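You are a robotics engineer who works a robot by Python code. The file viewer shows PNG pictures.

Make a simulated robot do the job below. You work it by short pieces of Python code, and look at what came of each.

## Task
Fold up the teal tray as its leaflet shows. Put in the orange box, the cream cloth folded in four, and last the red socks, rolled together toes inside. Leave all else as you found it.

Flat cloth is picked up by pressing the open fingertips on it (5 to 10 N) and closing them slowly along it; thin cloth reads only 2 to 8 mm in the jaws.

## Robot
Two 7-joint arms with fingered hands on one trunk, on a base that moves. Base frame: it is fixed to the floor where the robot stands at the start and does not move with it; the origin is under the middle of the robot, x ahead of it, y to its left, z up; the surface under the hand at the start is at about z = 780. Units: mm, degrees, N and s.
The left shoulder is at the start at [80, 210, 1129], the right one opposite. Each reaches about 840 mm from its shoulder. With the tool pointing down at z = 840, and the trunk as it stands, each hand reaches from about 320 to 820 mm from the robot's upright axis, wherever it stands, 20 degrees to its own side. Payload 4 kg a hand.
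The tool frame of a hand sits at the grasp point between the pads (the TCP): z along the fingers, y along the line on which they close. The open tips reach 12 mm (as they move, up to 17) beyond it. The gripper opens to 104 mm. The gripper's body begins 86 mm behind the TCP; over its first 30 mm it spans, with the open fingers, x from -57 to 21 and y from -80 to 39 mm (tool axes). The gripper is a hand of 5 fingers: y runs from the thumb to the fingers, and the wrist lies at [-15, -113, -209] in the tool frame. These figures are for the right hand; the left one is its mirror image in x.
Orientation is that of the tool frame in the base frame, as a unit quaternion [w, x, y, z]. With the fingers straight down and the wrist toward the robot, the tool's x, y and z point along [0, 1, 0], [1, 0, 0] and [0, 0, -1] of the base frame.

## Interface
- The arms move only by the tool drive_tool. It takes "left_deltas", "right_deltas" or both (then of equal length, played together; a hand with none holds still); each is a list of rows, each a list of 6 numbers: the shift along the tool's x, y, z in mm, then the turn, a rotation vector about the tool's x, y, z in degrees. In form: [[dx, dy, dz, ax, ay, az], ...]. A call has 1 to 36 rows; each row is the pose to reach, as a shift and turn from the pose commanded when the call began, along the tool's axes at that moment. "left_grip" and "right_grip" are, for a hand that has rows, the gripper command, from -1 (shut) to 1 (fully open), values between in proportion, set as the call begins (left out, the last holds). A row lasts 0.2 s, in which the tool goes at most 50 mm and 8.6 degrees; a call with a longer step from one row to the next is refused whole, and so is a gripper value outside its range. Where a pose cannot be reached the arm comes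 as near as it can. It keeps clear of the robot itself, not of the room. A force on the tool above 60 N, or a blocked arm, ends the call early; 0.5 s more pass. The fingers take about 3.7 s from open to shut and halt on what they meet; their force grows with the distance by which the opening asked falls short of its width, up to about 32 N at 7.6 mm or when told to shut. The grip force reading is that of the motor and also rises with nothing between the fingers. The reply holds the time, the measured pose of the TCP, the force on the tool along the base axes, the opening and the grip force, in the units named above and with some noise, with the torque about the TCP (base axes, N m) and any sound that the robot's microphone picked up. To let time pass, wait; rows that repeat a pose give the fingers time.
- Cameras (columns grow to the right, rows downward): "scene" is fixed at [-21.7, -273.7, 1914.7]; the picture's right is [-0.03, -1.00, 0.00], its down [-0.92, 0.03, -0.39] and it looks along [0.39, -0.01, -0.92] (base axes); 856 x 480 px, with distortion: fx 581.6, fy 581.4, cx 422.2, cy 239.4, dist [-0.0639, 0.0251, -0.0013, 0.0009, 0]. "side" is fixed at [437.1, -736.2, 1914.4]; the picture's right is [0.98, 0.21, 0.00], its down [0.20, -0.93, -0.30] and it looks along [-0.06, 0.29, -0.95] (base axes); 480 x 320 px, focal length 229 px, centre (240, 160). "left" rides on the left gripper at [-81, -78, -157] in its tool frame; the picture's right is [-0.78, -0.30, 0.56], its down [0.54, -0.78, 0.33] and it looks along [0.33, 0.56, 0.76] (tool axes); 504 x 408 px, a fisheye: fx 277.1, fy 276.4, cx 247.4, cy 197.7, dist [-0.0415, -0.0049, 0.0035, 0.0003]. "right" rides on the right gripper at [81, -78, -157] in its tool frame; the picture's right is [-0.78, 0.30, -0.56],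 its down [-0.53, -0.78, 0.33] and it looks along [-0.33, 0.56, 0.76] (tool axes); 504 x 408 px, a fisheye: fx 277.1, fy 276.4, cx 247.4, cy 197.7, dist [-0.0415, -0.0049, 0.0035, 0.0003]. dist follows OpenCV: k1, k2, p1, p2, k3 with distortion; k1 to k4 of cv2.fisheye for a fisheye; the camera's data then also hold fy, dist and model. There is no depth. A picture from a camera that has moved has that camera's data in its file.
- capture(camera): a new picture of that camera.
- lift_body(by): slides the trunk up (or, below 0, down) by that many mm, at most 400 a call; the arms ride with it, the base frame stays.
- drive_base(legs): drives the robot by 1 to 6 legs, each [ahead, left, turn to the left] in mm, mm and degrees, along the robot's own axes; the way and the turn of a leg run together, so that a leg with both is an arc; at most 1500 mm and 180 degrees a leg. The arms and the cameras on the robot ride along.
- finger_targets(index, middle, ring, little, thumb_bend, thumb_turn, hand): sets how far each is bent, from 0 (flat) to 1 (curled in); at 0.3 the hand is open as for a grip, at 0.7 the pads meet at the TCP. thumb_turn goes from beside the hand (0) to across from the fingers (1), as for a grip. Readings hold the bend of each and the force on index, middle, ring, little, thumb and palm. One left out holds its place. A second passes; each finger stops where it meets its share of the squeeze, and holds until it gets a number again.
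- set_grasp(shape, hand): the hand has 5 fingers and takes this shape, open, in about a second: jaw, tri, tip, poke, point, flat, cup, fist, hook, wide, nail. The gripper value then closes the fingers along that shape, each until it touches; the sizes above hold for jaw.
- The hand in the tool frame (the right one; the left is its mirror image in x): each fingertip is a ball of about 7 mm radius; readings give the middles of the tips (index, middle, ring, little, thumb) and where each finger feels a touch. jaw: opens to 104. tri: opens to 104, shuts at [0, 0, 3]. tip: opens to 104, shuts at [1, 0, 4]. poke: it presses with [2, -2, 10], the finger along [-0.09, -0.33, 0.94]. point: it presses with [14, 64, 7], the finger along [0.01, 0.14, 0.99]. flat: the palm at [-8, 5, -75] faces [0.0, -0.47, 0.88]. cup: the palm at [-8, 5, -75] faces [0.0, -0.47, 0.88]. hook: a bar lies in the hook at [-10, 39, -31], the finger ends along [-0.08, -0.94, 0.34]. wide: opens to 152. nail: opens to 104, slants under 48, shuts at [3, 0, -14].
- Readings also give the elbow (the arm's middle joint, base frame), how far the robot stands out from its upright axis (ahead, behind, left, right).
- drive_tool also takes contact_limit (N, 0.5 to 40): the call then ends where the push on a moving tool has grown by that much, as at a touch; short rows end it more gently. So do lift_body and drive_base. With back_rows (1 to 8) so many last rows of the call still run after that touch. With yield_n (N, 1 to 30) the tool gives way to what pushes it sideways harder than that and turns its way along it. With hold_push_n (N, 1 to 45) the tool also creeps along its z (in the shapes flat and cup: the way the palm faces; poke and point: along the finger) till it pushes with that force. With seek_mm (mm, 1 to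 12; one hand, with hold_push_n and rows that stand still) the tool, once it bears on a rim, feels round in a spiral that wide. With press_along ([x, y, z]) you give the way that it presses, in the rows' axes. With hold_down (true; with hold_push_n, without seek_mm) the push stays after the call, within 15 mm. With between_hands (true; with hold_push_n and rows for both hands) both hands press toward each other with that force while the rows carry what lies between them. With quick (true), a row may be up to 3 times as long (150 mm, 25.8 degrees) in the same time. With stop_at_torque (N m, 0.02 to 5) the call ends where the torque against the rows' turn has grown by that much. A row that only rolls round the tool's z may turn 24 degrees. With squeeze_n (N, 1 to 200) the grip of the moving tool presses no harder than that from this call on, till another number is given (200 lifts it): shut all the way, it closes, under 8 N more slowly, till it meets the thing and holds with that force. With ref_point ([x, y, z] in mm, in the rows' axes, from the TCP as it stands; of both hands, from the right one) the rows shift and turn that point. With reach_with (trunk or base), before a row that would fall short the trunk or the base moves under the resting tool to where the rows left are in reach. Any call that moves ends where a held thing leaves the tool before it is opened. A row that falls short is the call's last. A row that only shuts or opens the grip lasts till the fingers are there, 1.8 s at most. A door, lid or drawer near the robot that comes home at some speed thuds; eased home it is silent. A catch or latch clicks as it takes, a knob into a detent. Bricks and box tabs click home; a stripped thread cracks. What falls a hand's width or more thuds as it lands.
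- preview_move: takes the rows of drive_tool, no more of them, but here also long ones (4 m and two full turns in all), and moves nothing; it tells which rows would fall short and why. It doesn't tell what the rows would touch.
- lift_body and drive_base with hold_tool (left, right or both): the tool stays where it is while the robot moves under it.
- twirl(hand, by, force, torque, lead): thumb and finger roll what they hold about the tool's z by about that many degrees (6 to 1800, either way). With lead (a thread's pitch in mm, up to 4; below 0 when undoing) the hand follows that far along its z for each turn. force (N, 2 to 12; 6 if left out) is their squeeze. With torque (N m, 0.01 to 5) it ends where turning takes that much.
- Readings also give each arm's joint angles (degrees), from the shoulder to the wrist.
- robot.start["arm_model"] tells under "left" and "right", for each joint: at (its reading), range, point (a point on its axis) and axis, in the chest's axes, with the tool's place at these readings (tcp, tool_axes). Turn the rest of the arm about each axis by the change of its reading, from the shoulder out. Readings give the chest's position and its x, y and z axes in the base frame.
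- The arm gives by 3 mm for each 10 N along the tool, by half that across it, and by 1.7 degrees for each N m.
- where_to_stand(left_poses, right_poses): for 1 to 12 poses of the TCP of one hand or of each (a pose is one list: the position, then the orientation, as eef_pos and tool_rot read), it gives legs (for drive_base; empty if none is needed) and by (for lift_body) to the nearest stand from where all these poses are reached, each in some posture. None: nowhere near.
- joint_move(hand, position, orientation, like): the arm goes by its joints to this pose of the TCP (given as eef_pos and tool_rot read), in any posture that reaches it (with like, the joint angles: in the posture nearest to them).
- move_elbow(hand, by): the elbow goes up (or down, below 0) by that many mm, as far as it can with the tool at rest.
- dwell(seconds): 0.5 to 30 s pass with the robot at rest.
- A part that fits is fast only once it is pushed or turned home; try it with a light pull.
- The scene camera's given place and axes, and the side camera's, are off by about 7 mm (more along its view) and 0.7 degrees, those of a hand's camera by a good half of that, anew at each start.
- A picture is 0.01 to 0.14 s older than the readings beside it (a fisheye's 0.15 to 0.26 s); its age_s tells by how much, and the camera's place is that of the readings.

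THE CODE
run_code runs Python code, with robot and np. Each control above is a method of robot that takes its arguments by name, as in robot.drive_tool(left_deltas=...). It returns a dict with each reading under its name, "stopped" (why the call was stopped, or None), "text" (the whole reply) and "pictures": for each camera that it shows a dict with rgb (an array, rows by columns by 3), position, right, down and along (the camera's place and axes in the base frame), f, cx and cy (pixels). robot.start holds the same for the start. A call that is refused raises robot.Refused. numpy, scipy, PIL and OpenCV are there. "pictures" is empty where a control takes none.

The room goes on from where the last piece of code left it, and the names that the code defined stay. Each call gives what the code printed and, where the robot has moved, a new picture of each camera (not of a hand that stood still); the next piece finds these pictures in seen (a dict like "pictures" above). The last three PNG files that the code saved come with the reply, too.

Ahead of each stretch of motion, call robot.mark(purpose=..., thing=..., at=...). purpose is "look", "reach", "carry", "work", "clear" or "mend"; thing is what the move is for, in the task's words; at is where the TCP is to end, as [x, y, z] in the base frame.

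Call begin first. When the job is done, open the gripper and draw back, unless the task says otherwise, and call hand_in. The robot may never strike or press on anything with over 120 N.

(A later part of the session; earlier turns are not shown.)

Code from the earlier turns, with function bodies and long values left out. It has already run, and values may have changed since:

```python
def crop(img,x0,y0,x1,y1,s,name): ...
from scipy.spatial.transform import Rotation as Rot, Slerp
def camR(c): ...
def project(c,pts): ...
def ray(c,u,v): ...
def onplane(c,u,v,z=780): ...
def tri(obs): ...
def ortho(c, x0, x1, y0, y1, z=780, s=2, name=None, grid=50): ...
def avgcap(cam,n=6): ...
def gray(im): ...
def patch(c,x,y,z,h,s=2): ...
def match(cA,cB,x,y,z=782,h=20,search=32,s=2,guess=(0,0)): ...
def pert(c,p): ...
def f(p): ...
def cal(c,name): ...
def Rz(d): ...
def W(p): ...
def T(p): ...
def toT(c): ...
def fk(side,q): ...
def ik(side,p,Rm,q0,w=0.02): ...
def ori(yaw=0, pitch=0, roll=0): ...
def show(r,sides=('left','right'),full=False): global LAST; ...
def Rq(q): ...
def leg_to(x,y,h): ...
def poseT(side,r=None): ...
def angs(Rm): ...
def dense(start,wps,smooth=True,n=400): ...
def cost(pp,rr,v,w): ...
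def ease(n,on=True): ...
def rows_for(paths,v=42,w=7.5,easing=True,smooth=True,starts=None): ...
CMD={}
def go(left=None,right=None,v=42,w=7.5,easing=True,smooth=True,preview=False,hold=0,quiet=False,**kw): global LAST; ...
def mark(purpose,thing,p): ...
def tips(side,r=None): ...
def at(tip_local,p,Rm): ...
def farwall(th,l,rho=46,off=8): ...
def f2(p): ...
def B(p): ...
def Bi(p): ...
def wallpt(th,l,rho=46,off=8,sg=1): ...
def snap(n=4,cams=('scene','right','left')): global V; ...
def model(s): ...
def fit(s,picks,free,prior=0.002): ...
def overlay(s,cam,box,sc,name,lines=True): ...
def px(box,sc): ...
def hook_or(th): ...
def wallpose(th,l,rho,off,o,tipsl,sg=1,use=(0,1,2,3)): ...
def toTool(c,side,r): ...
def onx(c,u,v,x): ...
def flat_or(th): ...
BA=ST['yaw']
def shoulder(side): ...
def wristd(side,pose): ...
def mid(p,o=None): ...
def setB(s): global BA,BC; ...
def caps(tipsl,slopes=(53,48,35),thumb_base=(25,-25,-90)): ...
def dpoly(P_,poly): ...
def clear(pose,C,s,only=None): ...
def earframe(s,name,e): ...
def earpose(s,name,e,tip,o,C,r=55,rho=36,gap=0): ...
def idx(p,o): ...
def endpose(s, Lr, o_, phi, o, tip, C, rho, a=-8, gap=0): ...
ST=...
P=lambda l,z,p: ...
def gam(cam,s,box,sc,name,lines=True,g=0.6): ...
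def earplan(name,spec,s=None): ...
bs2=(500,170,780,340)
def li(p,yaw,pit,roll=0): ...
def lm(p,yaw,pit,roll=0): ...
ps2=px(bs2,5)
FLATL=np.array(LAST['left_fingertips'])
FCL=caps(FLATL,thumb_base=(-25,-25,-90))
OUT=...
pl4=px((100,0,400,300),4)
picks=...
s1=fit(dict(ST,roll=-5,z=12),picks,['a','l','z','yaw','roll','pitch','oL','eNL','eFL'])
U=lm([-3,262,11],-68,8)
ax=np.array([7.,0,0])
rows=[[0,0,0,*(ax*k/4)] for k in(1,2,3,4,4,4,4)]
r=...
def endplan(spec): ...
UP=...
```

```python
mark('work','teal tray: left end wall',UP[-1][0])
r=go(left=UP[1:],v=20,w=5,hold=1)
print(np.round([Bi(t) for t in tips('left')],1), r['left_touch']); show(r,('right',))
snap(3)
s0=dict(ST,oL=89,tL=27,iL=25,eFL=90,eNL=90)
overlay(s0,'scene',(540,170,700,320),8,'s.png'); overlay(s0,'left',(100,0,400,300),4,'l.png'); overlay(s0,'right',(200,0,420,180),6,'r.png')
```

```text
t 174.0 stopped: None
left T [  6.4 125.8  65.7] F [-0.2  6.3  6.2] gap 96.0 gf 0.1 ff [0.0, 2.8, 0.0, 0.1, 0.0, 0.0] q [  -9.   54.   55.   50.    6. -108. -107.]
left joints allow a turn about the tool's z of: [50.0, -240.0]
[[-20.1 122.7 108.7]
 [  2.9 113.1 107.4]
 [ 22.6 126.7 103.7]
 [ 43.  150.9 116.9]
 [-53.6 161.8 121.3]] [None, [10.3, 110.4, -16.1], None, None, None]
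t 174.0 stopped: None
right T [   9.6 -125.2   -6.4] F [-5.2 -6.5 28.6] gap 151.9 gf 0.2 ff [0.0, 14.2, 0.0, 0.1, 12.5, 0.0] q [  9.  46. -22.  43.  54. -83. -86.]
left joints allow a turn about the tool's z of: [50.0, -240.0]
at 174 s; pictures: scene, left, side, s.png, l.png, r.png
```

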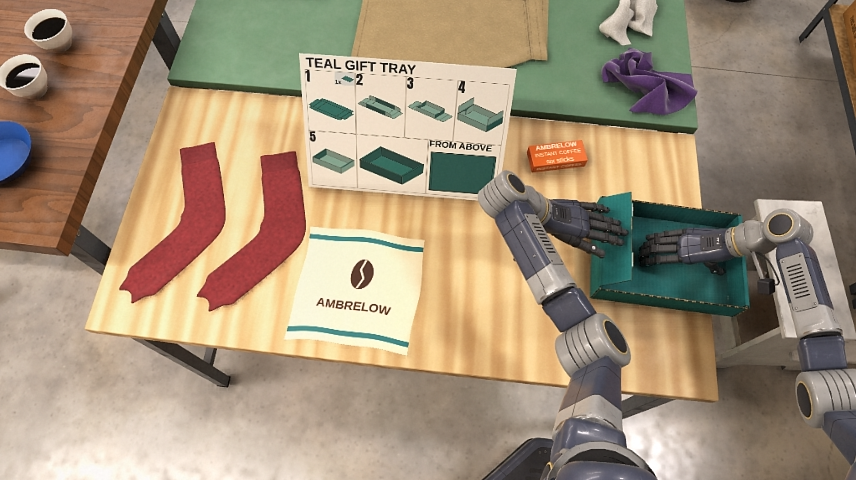

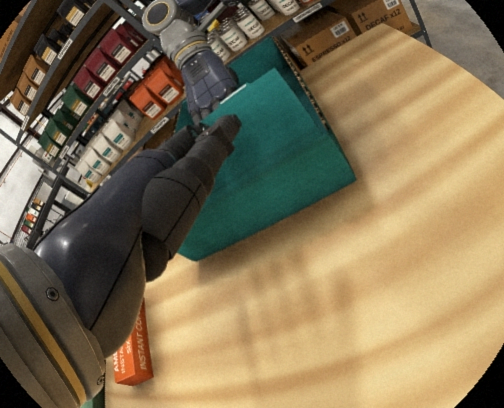

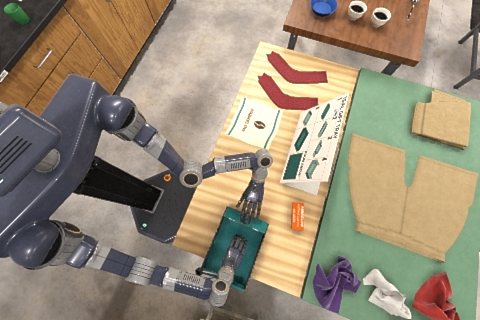

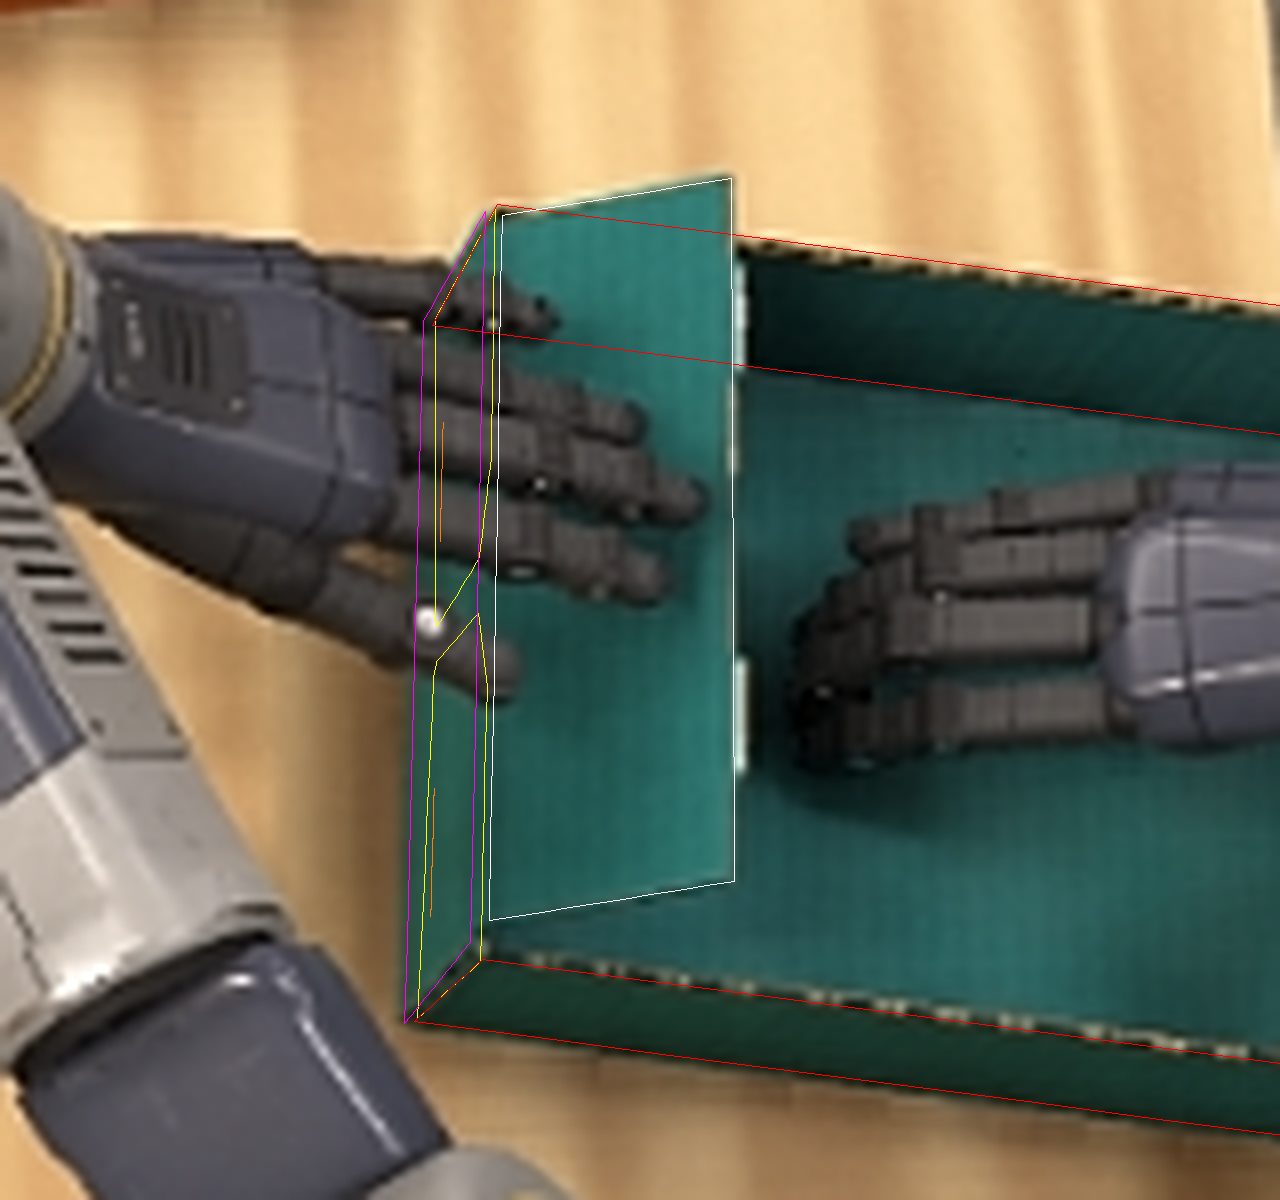

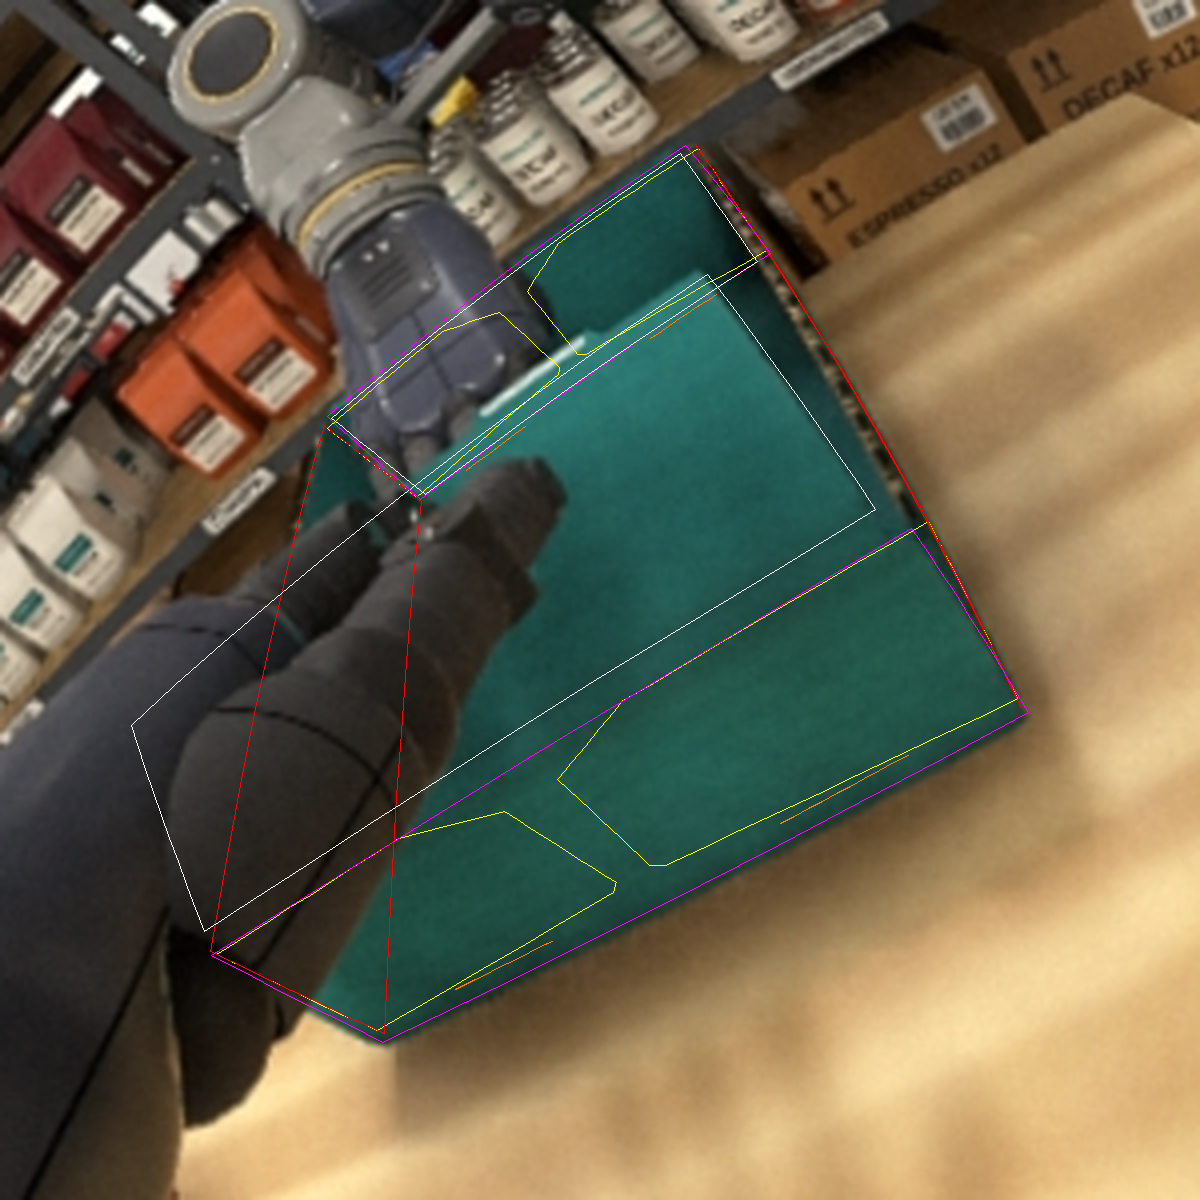

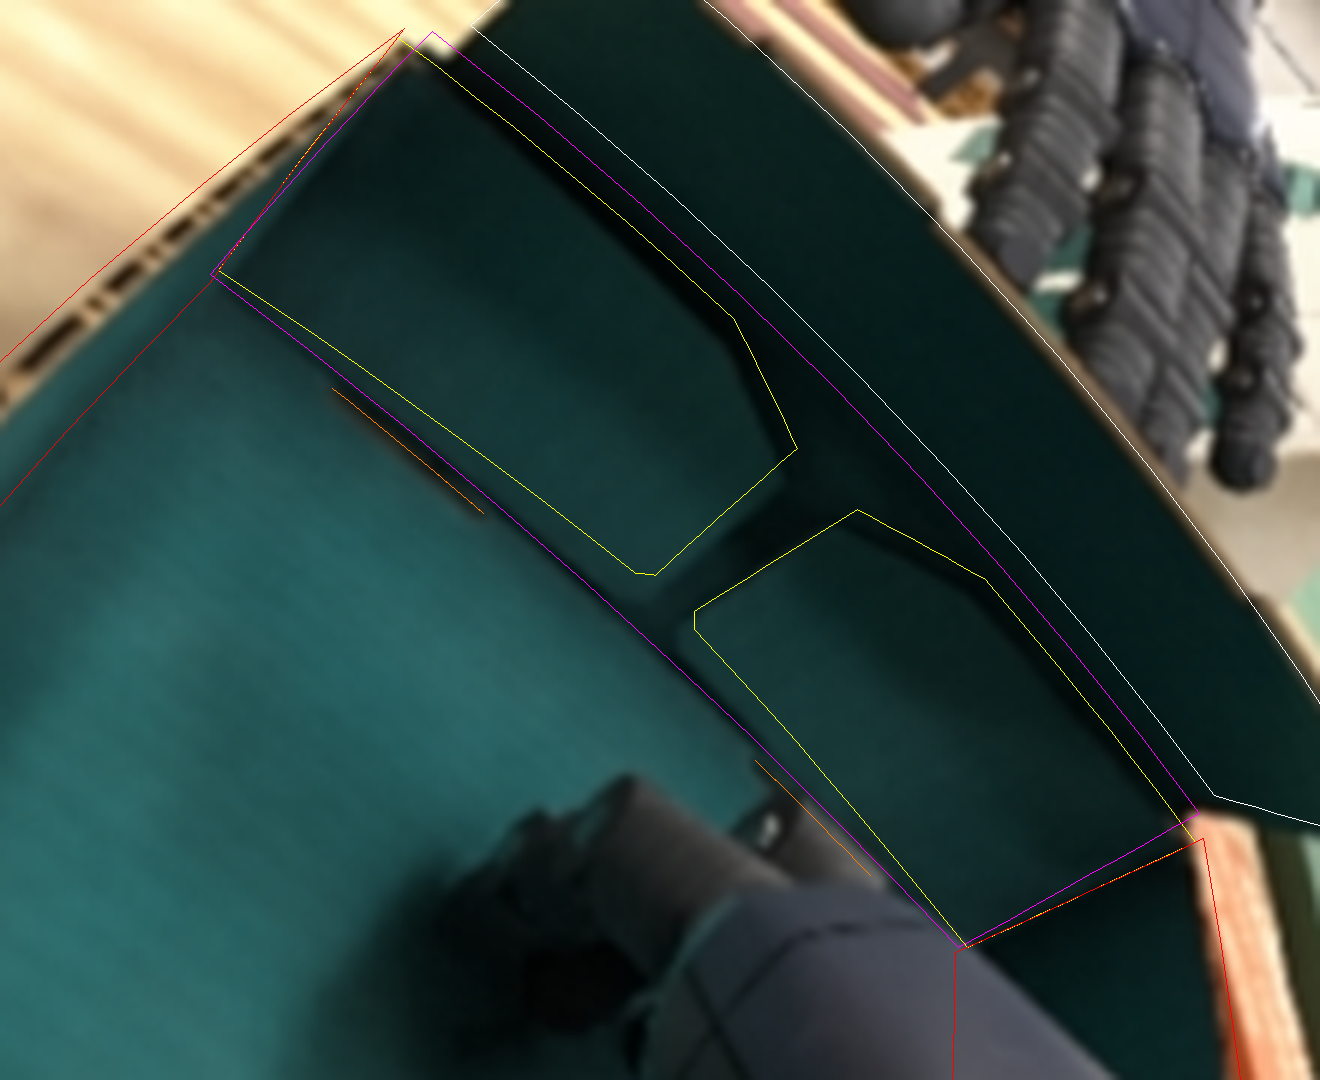

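```python
ST.update(oL=89,tL=27,iL=25,eFL=90,eNL=90)
RO=[lm([2,98.5,90],-86,9),lm([1,89.5,72.5],-88,2),lm([0,87,52],-89,-6),lm([0,91.4,33.9],-90,-15)]
print(np.round(Bi(RO[-1][0]),1),[round(wristd('left',p)) for p in RO])
r=go(left=RO,v=14,w=4,preview=True)
if 'every row' in r['text']:
    mark('work','teal tray: left inner wall',RO[-1][0])
    r=robot.finger_targets(hand='left',thumb_bend=0.3,thumb_turn=1.0); LAST=r
    r=go(left=RO,v=12,w=4,hold=1)
    print(np.round([Bi(t) for t in tips('left')],1), r['left_touch'],r['left_bend']); show(r,('right',))
    snap(3)
    s0=dict(ST,oL=89,tL=66,iL=63)
    overlay(s0,'scene',(540,170,700,320),8,'s.png'); gam('right',s0,(200,0,420,180),6,'r.png')
```

```text
[-10.1 199.   42.3] [533, 533, 531, 531]
9 rows; every row is in reach
left fingertips at the last pose, as now bent (base frame): [[412.0, -698.0, 824.0], [432.0, -711.0, 817.0], [455.0, -703.0, 819.0], [480.0, -693.0, 841.0], [389.0, -661.0, 856.0]]
t 177.5 stopped: None
left T [ 15.8 111.9  49. ] F [-0.7 -1.   8.1] gap 143.2 gf 2.4 ff [0.2, 0.1, 4.2, 0.1, 0.0, 0.0] q [ -17.   54.   39.   50.   -8. -100. -101.]
left joints allow a turn about the tool's z of: [40.0, -200.0]
[[-20.1  98.4  47. ]
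 [  0.7  85.4  41.9]
 [ 23.2  98.3  44.3]
 [ 45.3 114.   63.8]
 [ -9.6 255.7  58. ]] [None, None, [32.4, 94.5, -17.9], None, None] [0.0, 0.0, 0.0, 0.0, 0.32, 1.0]
t 177.5 stopped: None
right T [   9.6 -125.1   -6.2] F [-5.8 -5.3 28. ] gap 151.9 gf 0.0 ff [0.1, 14.1, 0.1, 0.0, 12.4, 0.1] q [  9.  46. -22.  43.  54. -83. -87.]
left joints allow a turn about the tool's z of: [40.0, -200.0]
at 178 s; pictures: scene, left, side, s.png, r.png
```

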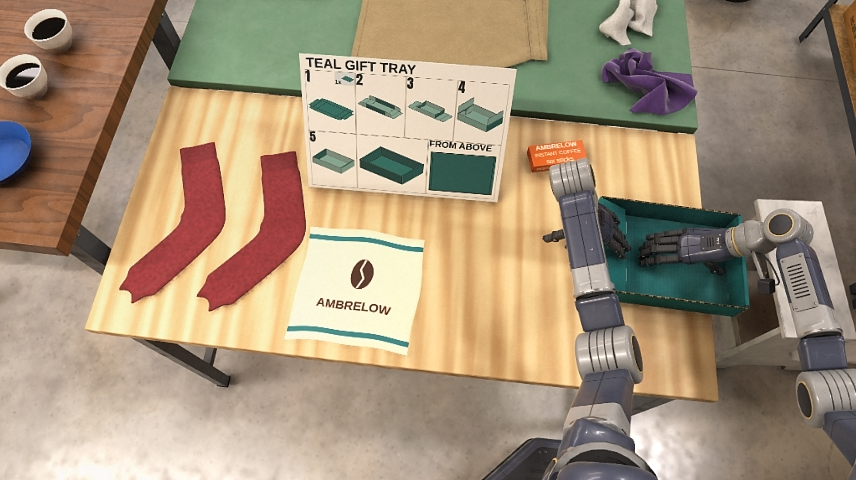

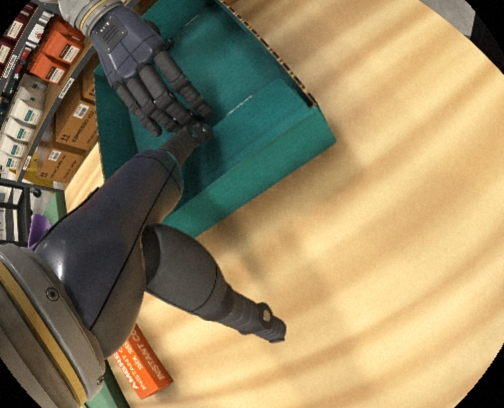

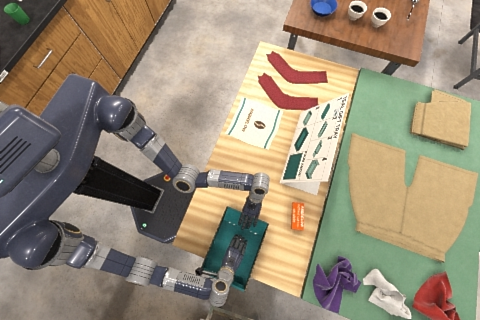

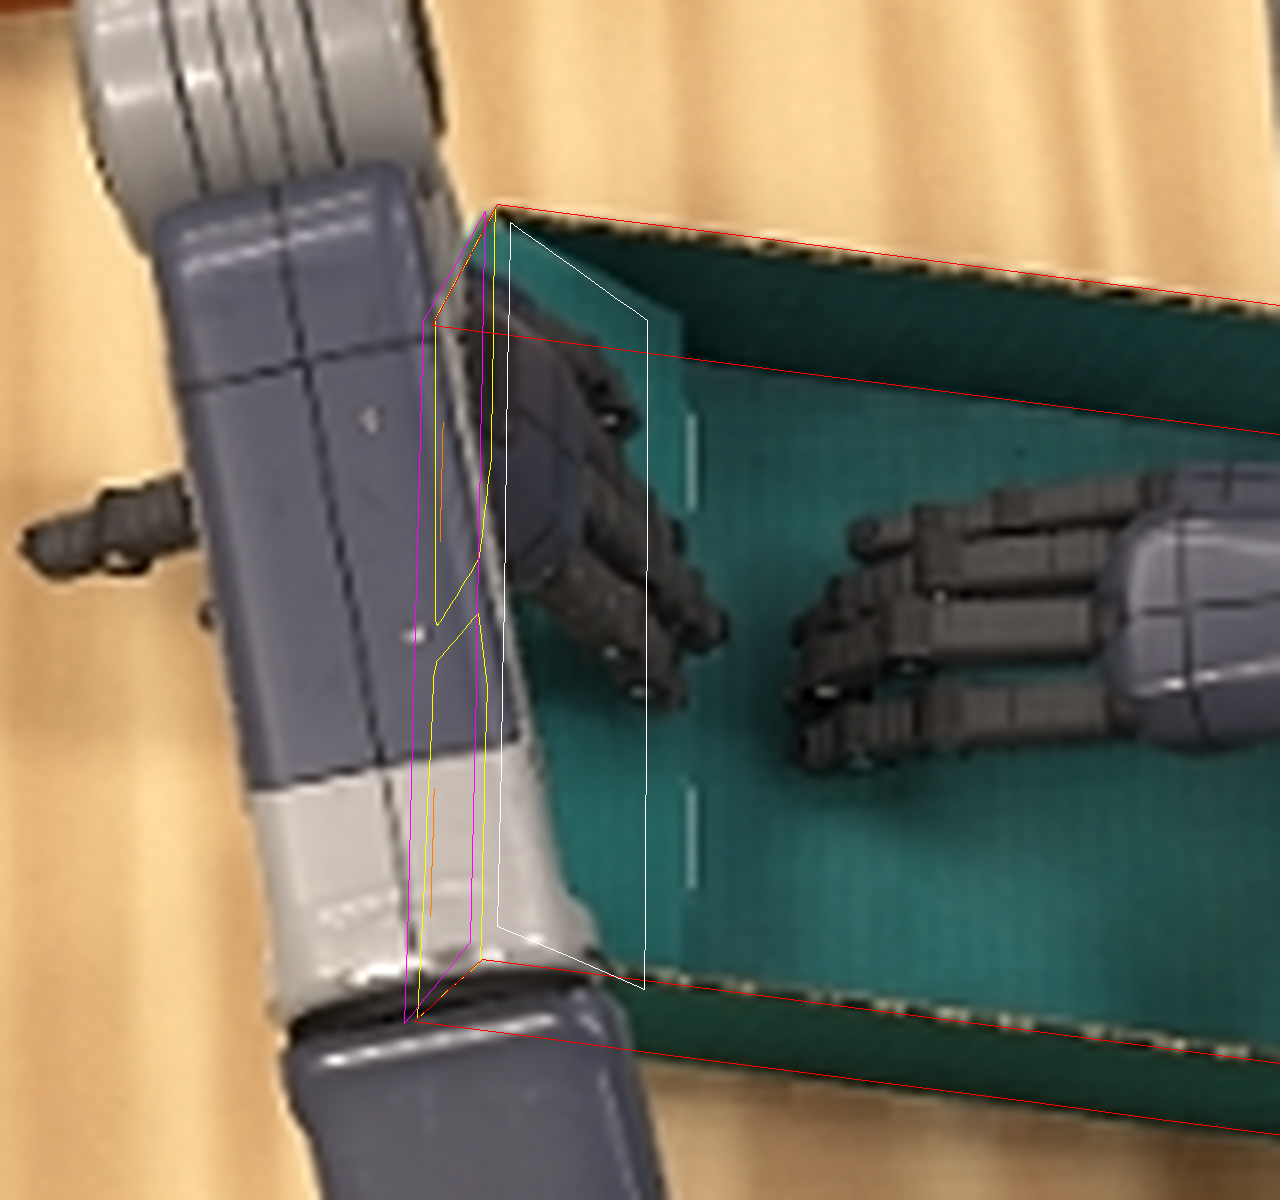

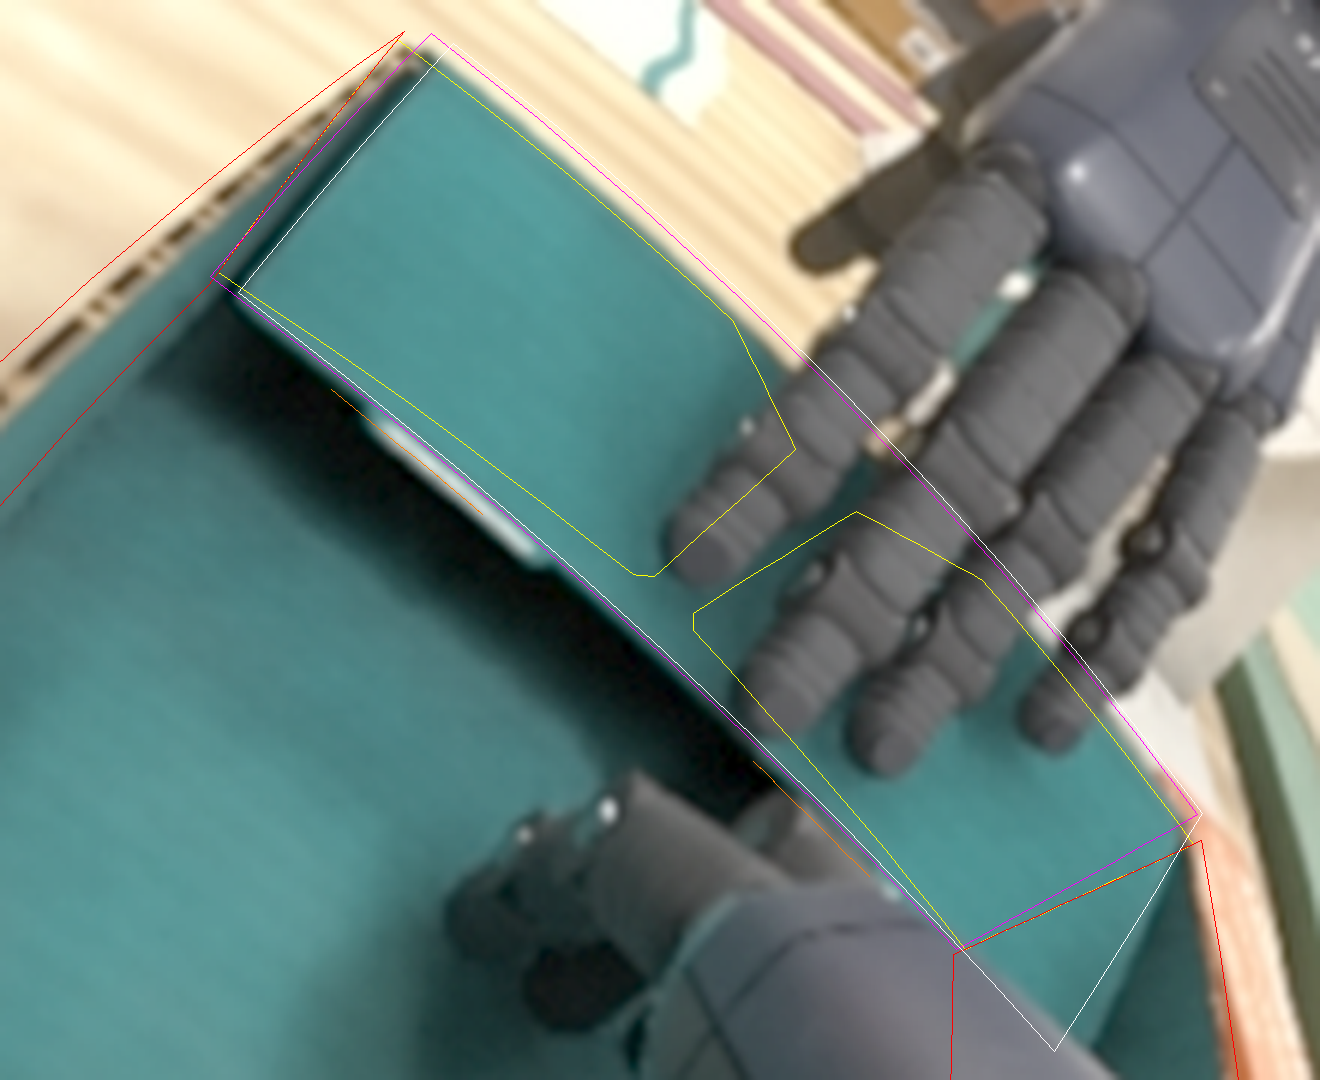

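```python
r=robot.set_grasp(shape='jaw',hand='left'); show(r); print(r['left_bend'],r['left_fingertips'],r['left_touch'])
print(np.round([Bi(t) for t in tips('left')],1))
snap(3)
s0=dict(ST,oL=90,tL=85,iL=77)
overlay(s0,'scene',(540,170,700,320),8,'s.png'); gam('right',s0,(200,0,420,180),6,'r.png'); overlay(s0,'left',(100,0,400,300),4,'l.png')
```

```text
t 178.4 stopped: None
left T [ 14.5 106.1  47.1] F [ -1.2 -10.3   1.2] gap 101.2 gf 0.0 ff [6.2, 2.7, 2.5, 0.0, 0.0, 0.0] q [ -17.   54.   39.   49.   -8. -100. -100.]
right T [  10.1 -124.6   -6.2] F [-3.4  0.7 27. ] gap 151.9 gf 0.0 ff [0.1, 12.1, 0.0, 0.0, 14.2, 0.0] q [  9.  46. -23.  43.  54. -82. -86.]
[0.24, 0.24, 0.25, 0.25, 0.33, 1.0] [[-6.5, 67.8, -1.6], [11.1, 69.5, 0.7], [28.0, 66.9, -1.7], [44.3, 61.2, -21.3], [-0.4, -59.9, 2.5]] [[-6.2, 64.0, 1.9], [10.8, 65.2, 4.6], [28.6, 62.7, 0.5], None, None]
[[-17.3 125.1  29.1]
 [  0.3 123.8  26.4]
 [ 17.2 125.6  29.3]
 [ 33.6 126.2  49.7]
 [-10.2 249.8  56.4]]
at 179 s; pictures: scene, left, side, s.png, r.png, l.png
```

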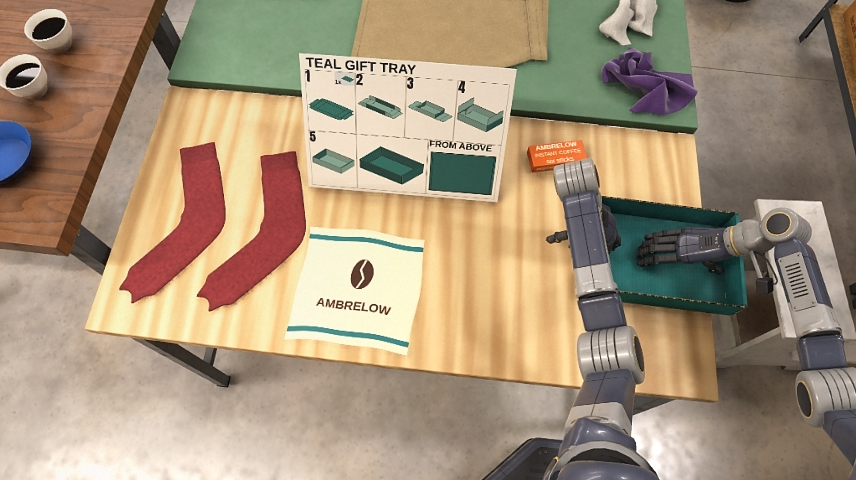

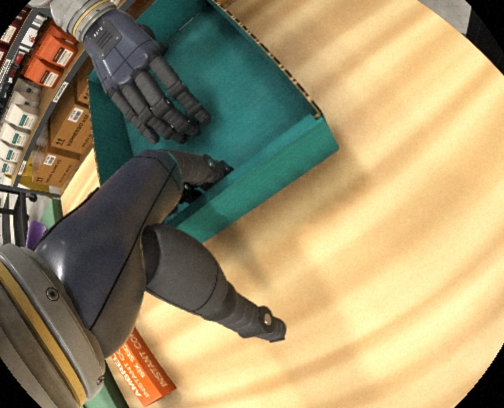

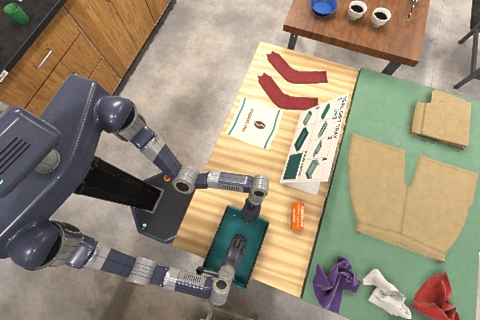

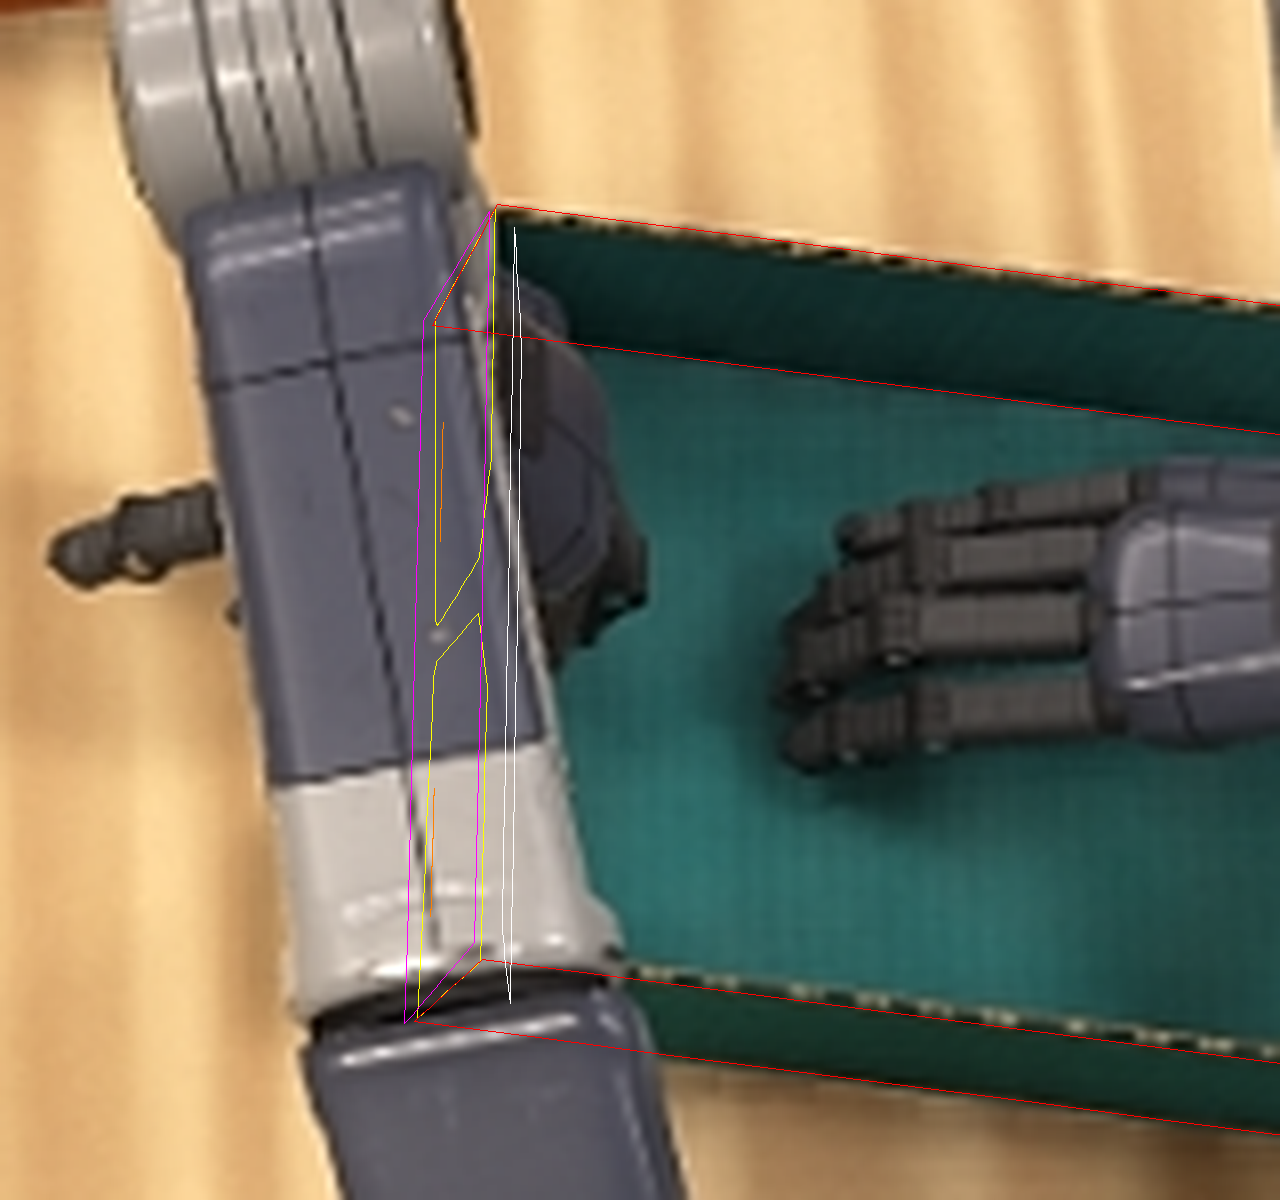

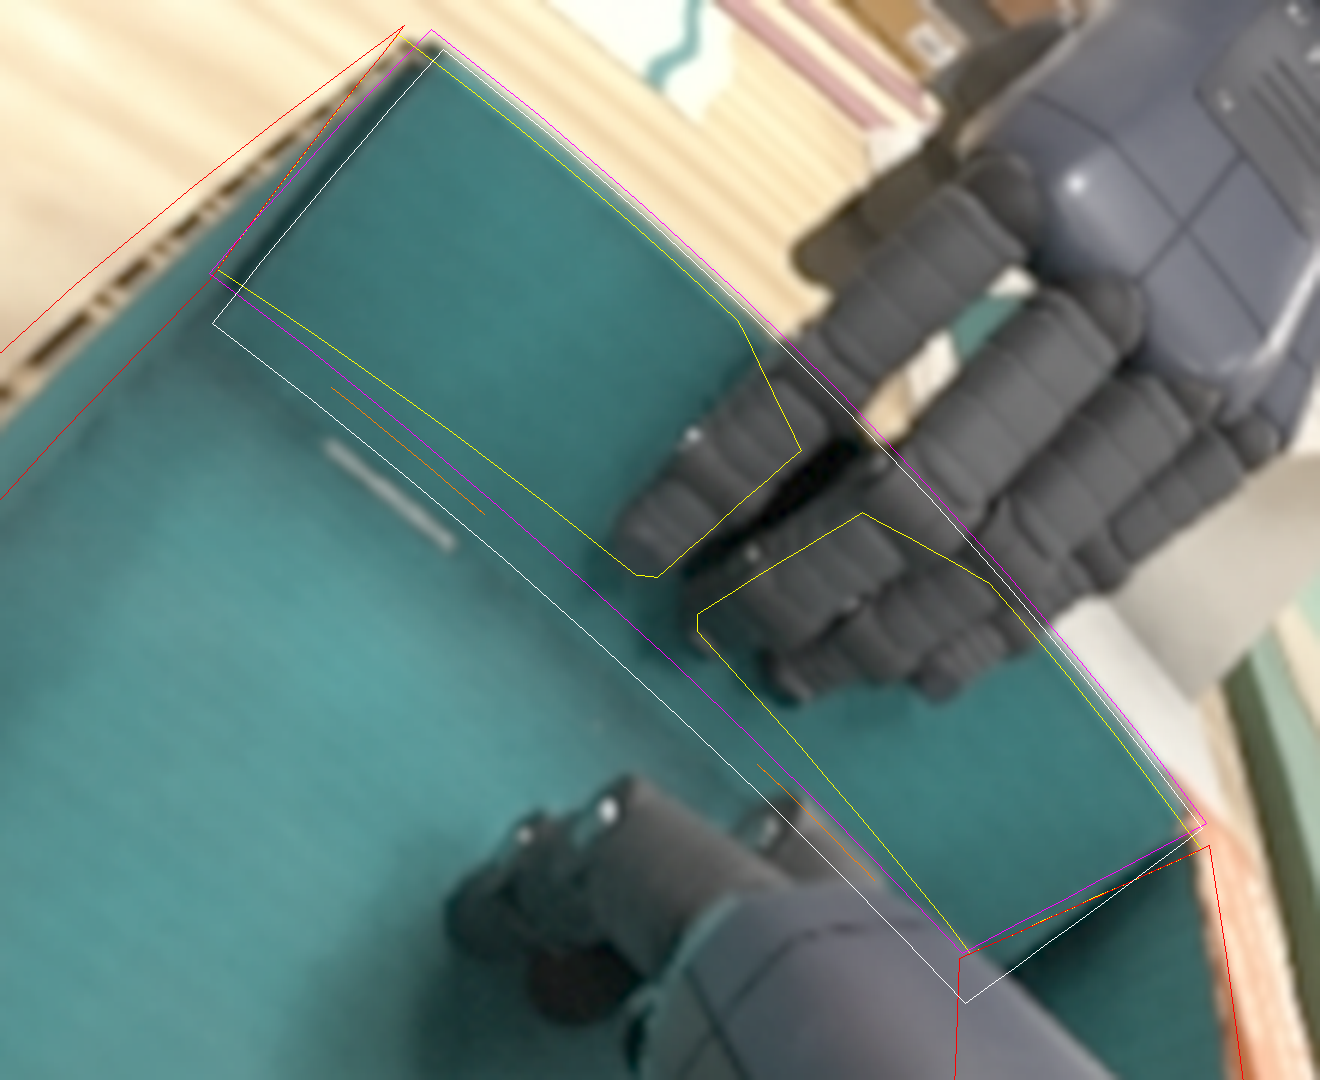

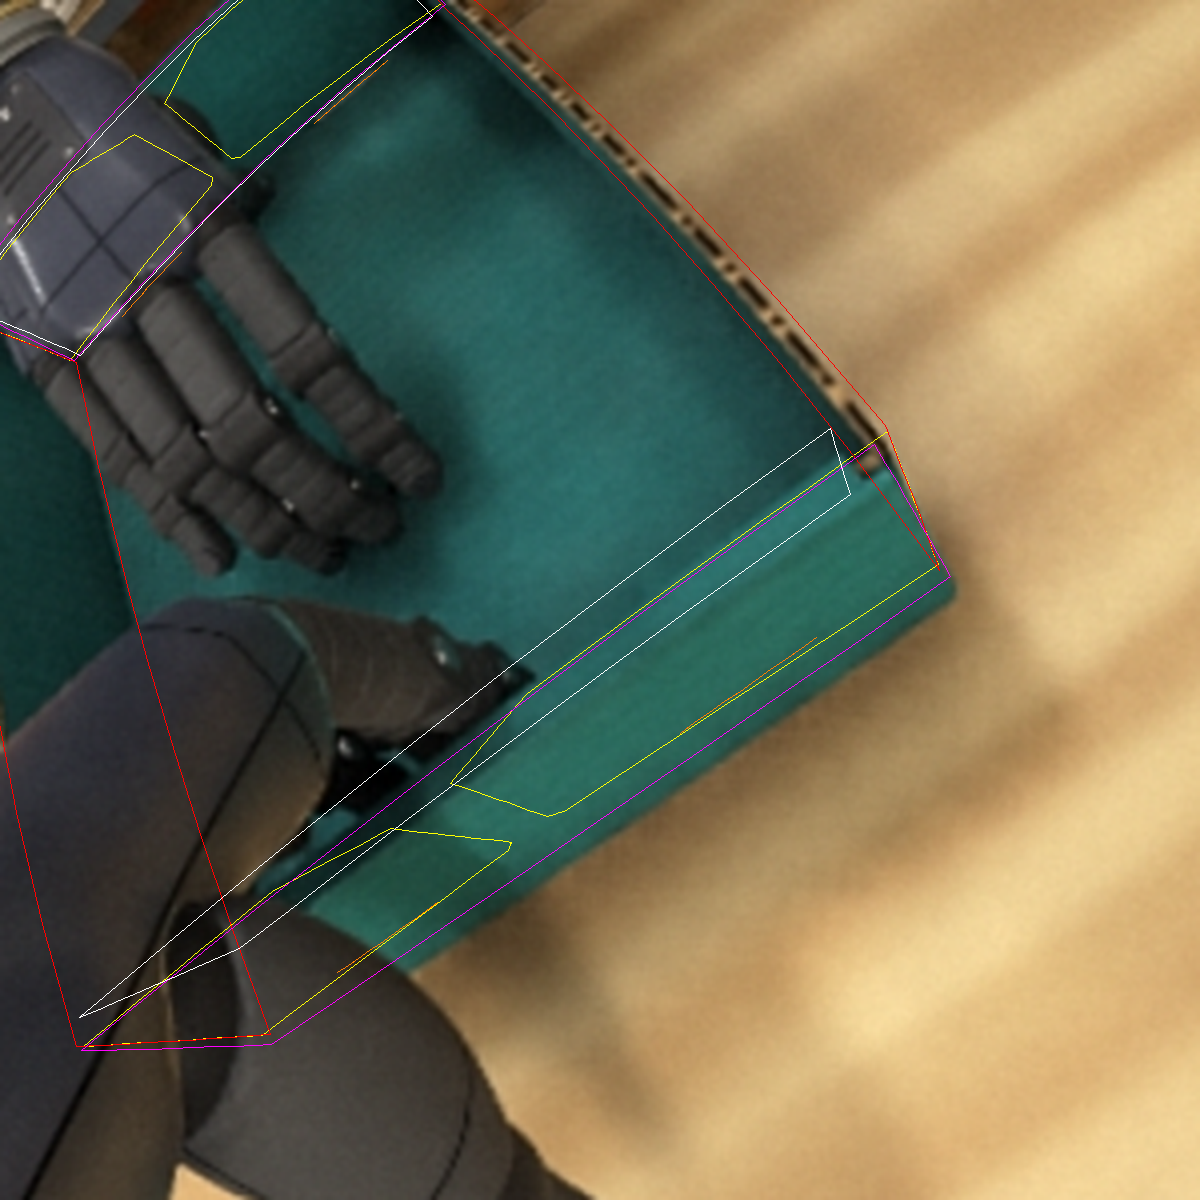

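```python
CMD['left']=RO[-1]
t1=(B([-10,173,38]),ori(BA-90,-9,0)); t2=(B([-10,152,28]),ori(BA-90,-3,0))
mark('work','teal tray: left inner wall',t2[0])
r=robot.finger_targets(hand='left',thumb_bend=0.72); LAST=r
r=go(left=[t1],v=7,squeeze_n=12); CMD['left']=t1
print(r['left_bend'],np.round([Bi(t) for t in tips('left')],1))
r=robot.finger_targets(hand='left',index=0.75,middle=0.75,ring=0.75,little=0.6); show(r)
print(r['left_bend'],np.round([Bi(t) for t in tips('left')],1))
snap(3)
gam('right',s0,(200,0,420,180),6,'r.png'); overlay(s0,'left',(100,0,400,300),4,'l.png')
```

```text
t 181.6 stopped: None
left T [14.1 87.7 41.7] F [ 0.2 -0.3  5.6] gap 42.4 gf 1.3 ff [0.0, 1.9, 0.0, 0.1, 0.0, 0.0] q [ -18.   54.   43.   48.   -6.  -99. -101.]
left joints allow a turn about the tool's z of: [30.0, -200.0]
[0.33, 0.36, 0.34, 0.33, 0.74, 0.98] [[-16.2 120.2  26.4]
 [  0.6 122.1  25.9]
 [ 16.  119.7  29.2]
 [ 32.6 115.1  48.3]
 [-17.1 176.   37.7]]
t 183.0 stopped: None
left T [13.4 84.5 41.2] F [ 1.  -7.   1.9] gap 31.9 gf 3.9 ff [2.4, 1.5, 3.1, 0.0, 0.1, 0.1] q [ -19.   54.   43.   48.   -6. -100. -101.]
right T [  11.2 -121.5   -5.3] F [-3.5  4.7 28.9] gap 151.7 gf 0.2 ff [0.0, 15.0, 0.0, 0.0, 13.1, 0.0] q [  9.  46. -22.  43.  54. -82. -86.]
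[0.39, 0.42, 0.44, 0.49, 0.74, 0.98] [[-21.8 127.4  24.8]
 [  0.1 127.2  26.7]
 [ 23.3 130.1  30.2]
 [ 35.5 132.8  43.1]
 [-17.7 172.9  37.2]]
at 183 s; pictures: scene, left, side, r.png, l.png
```

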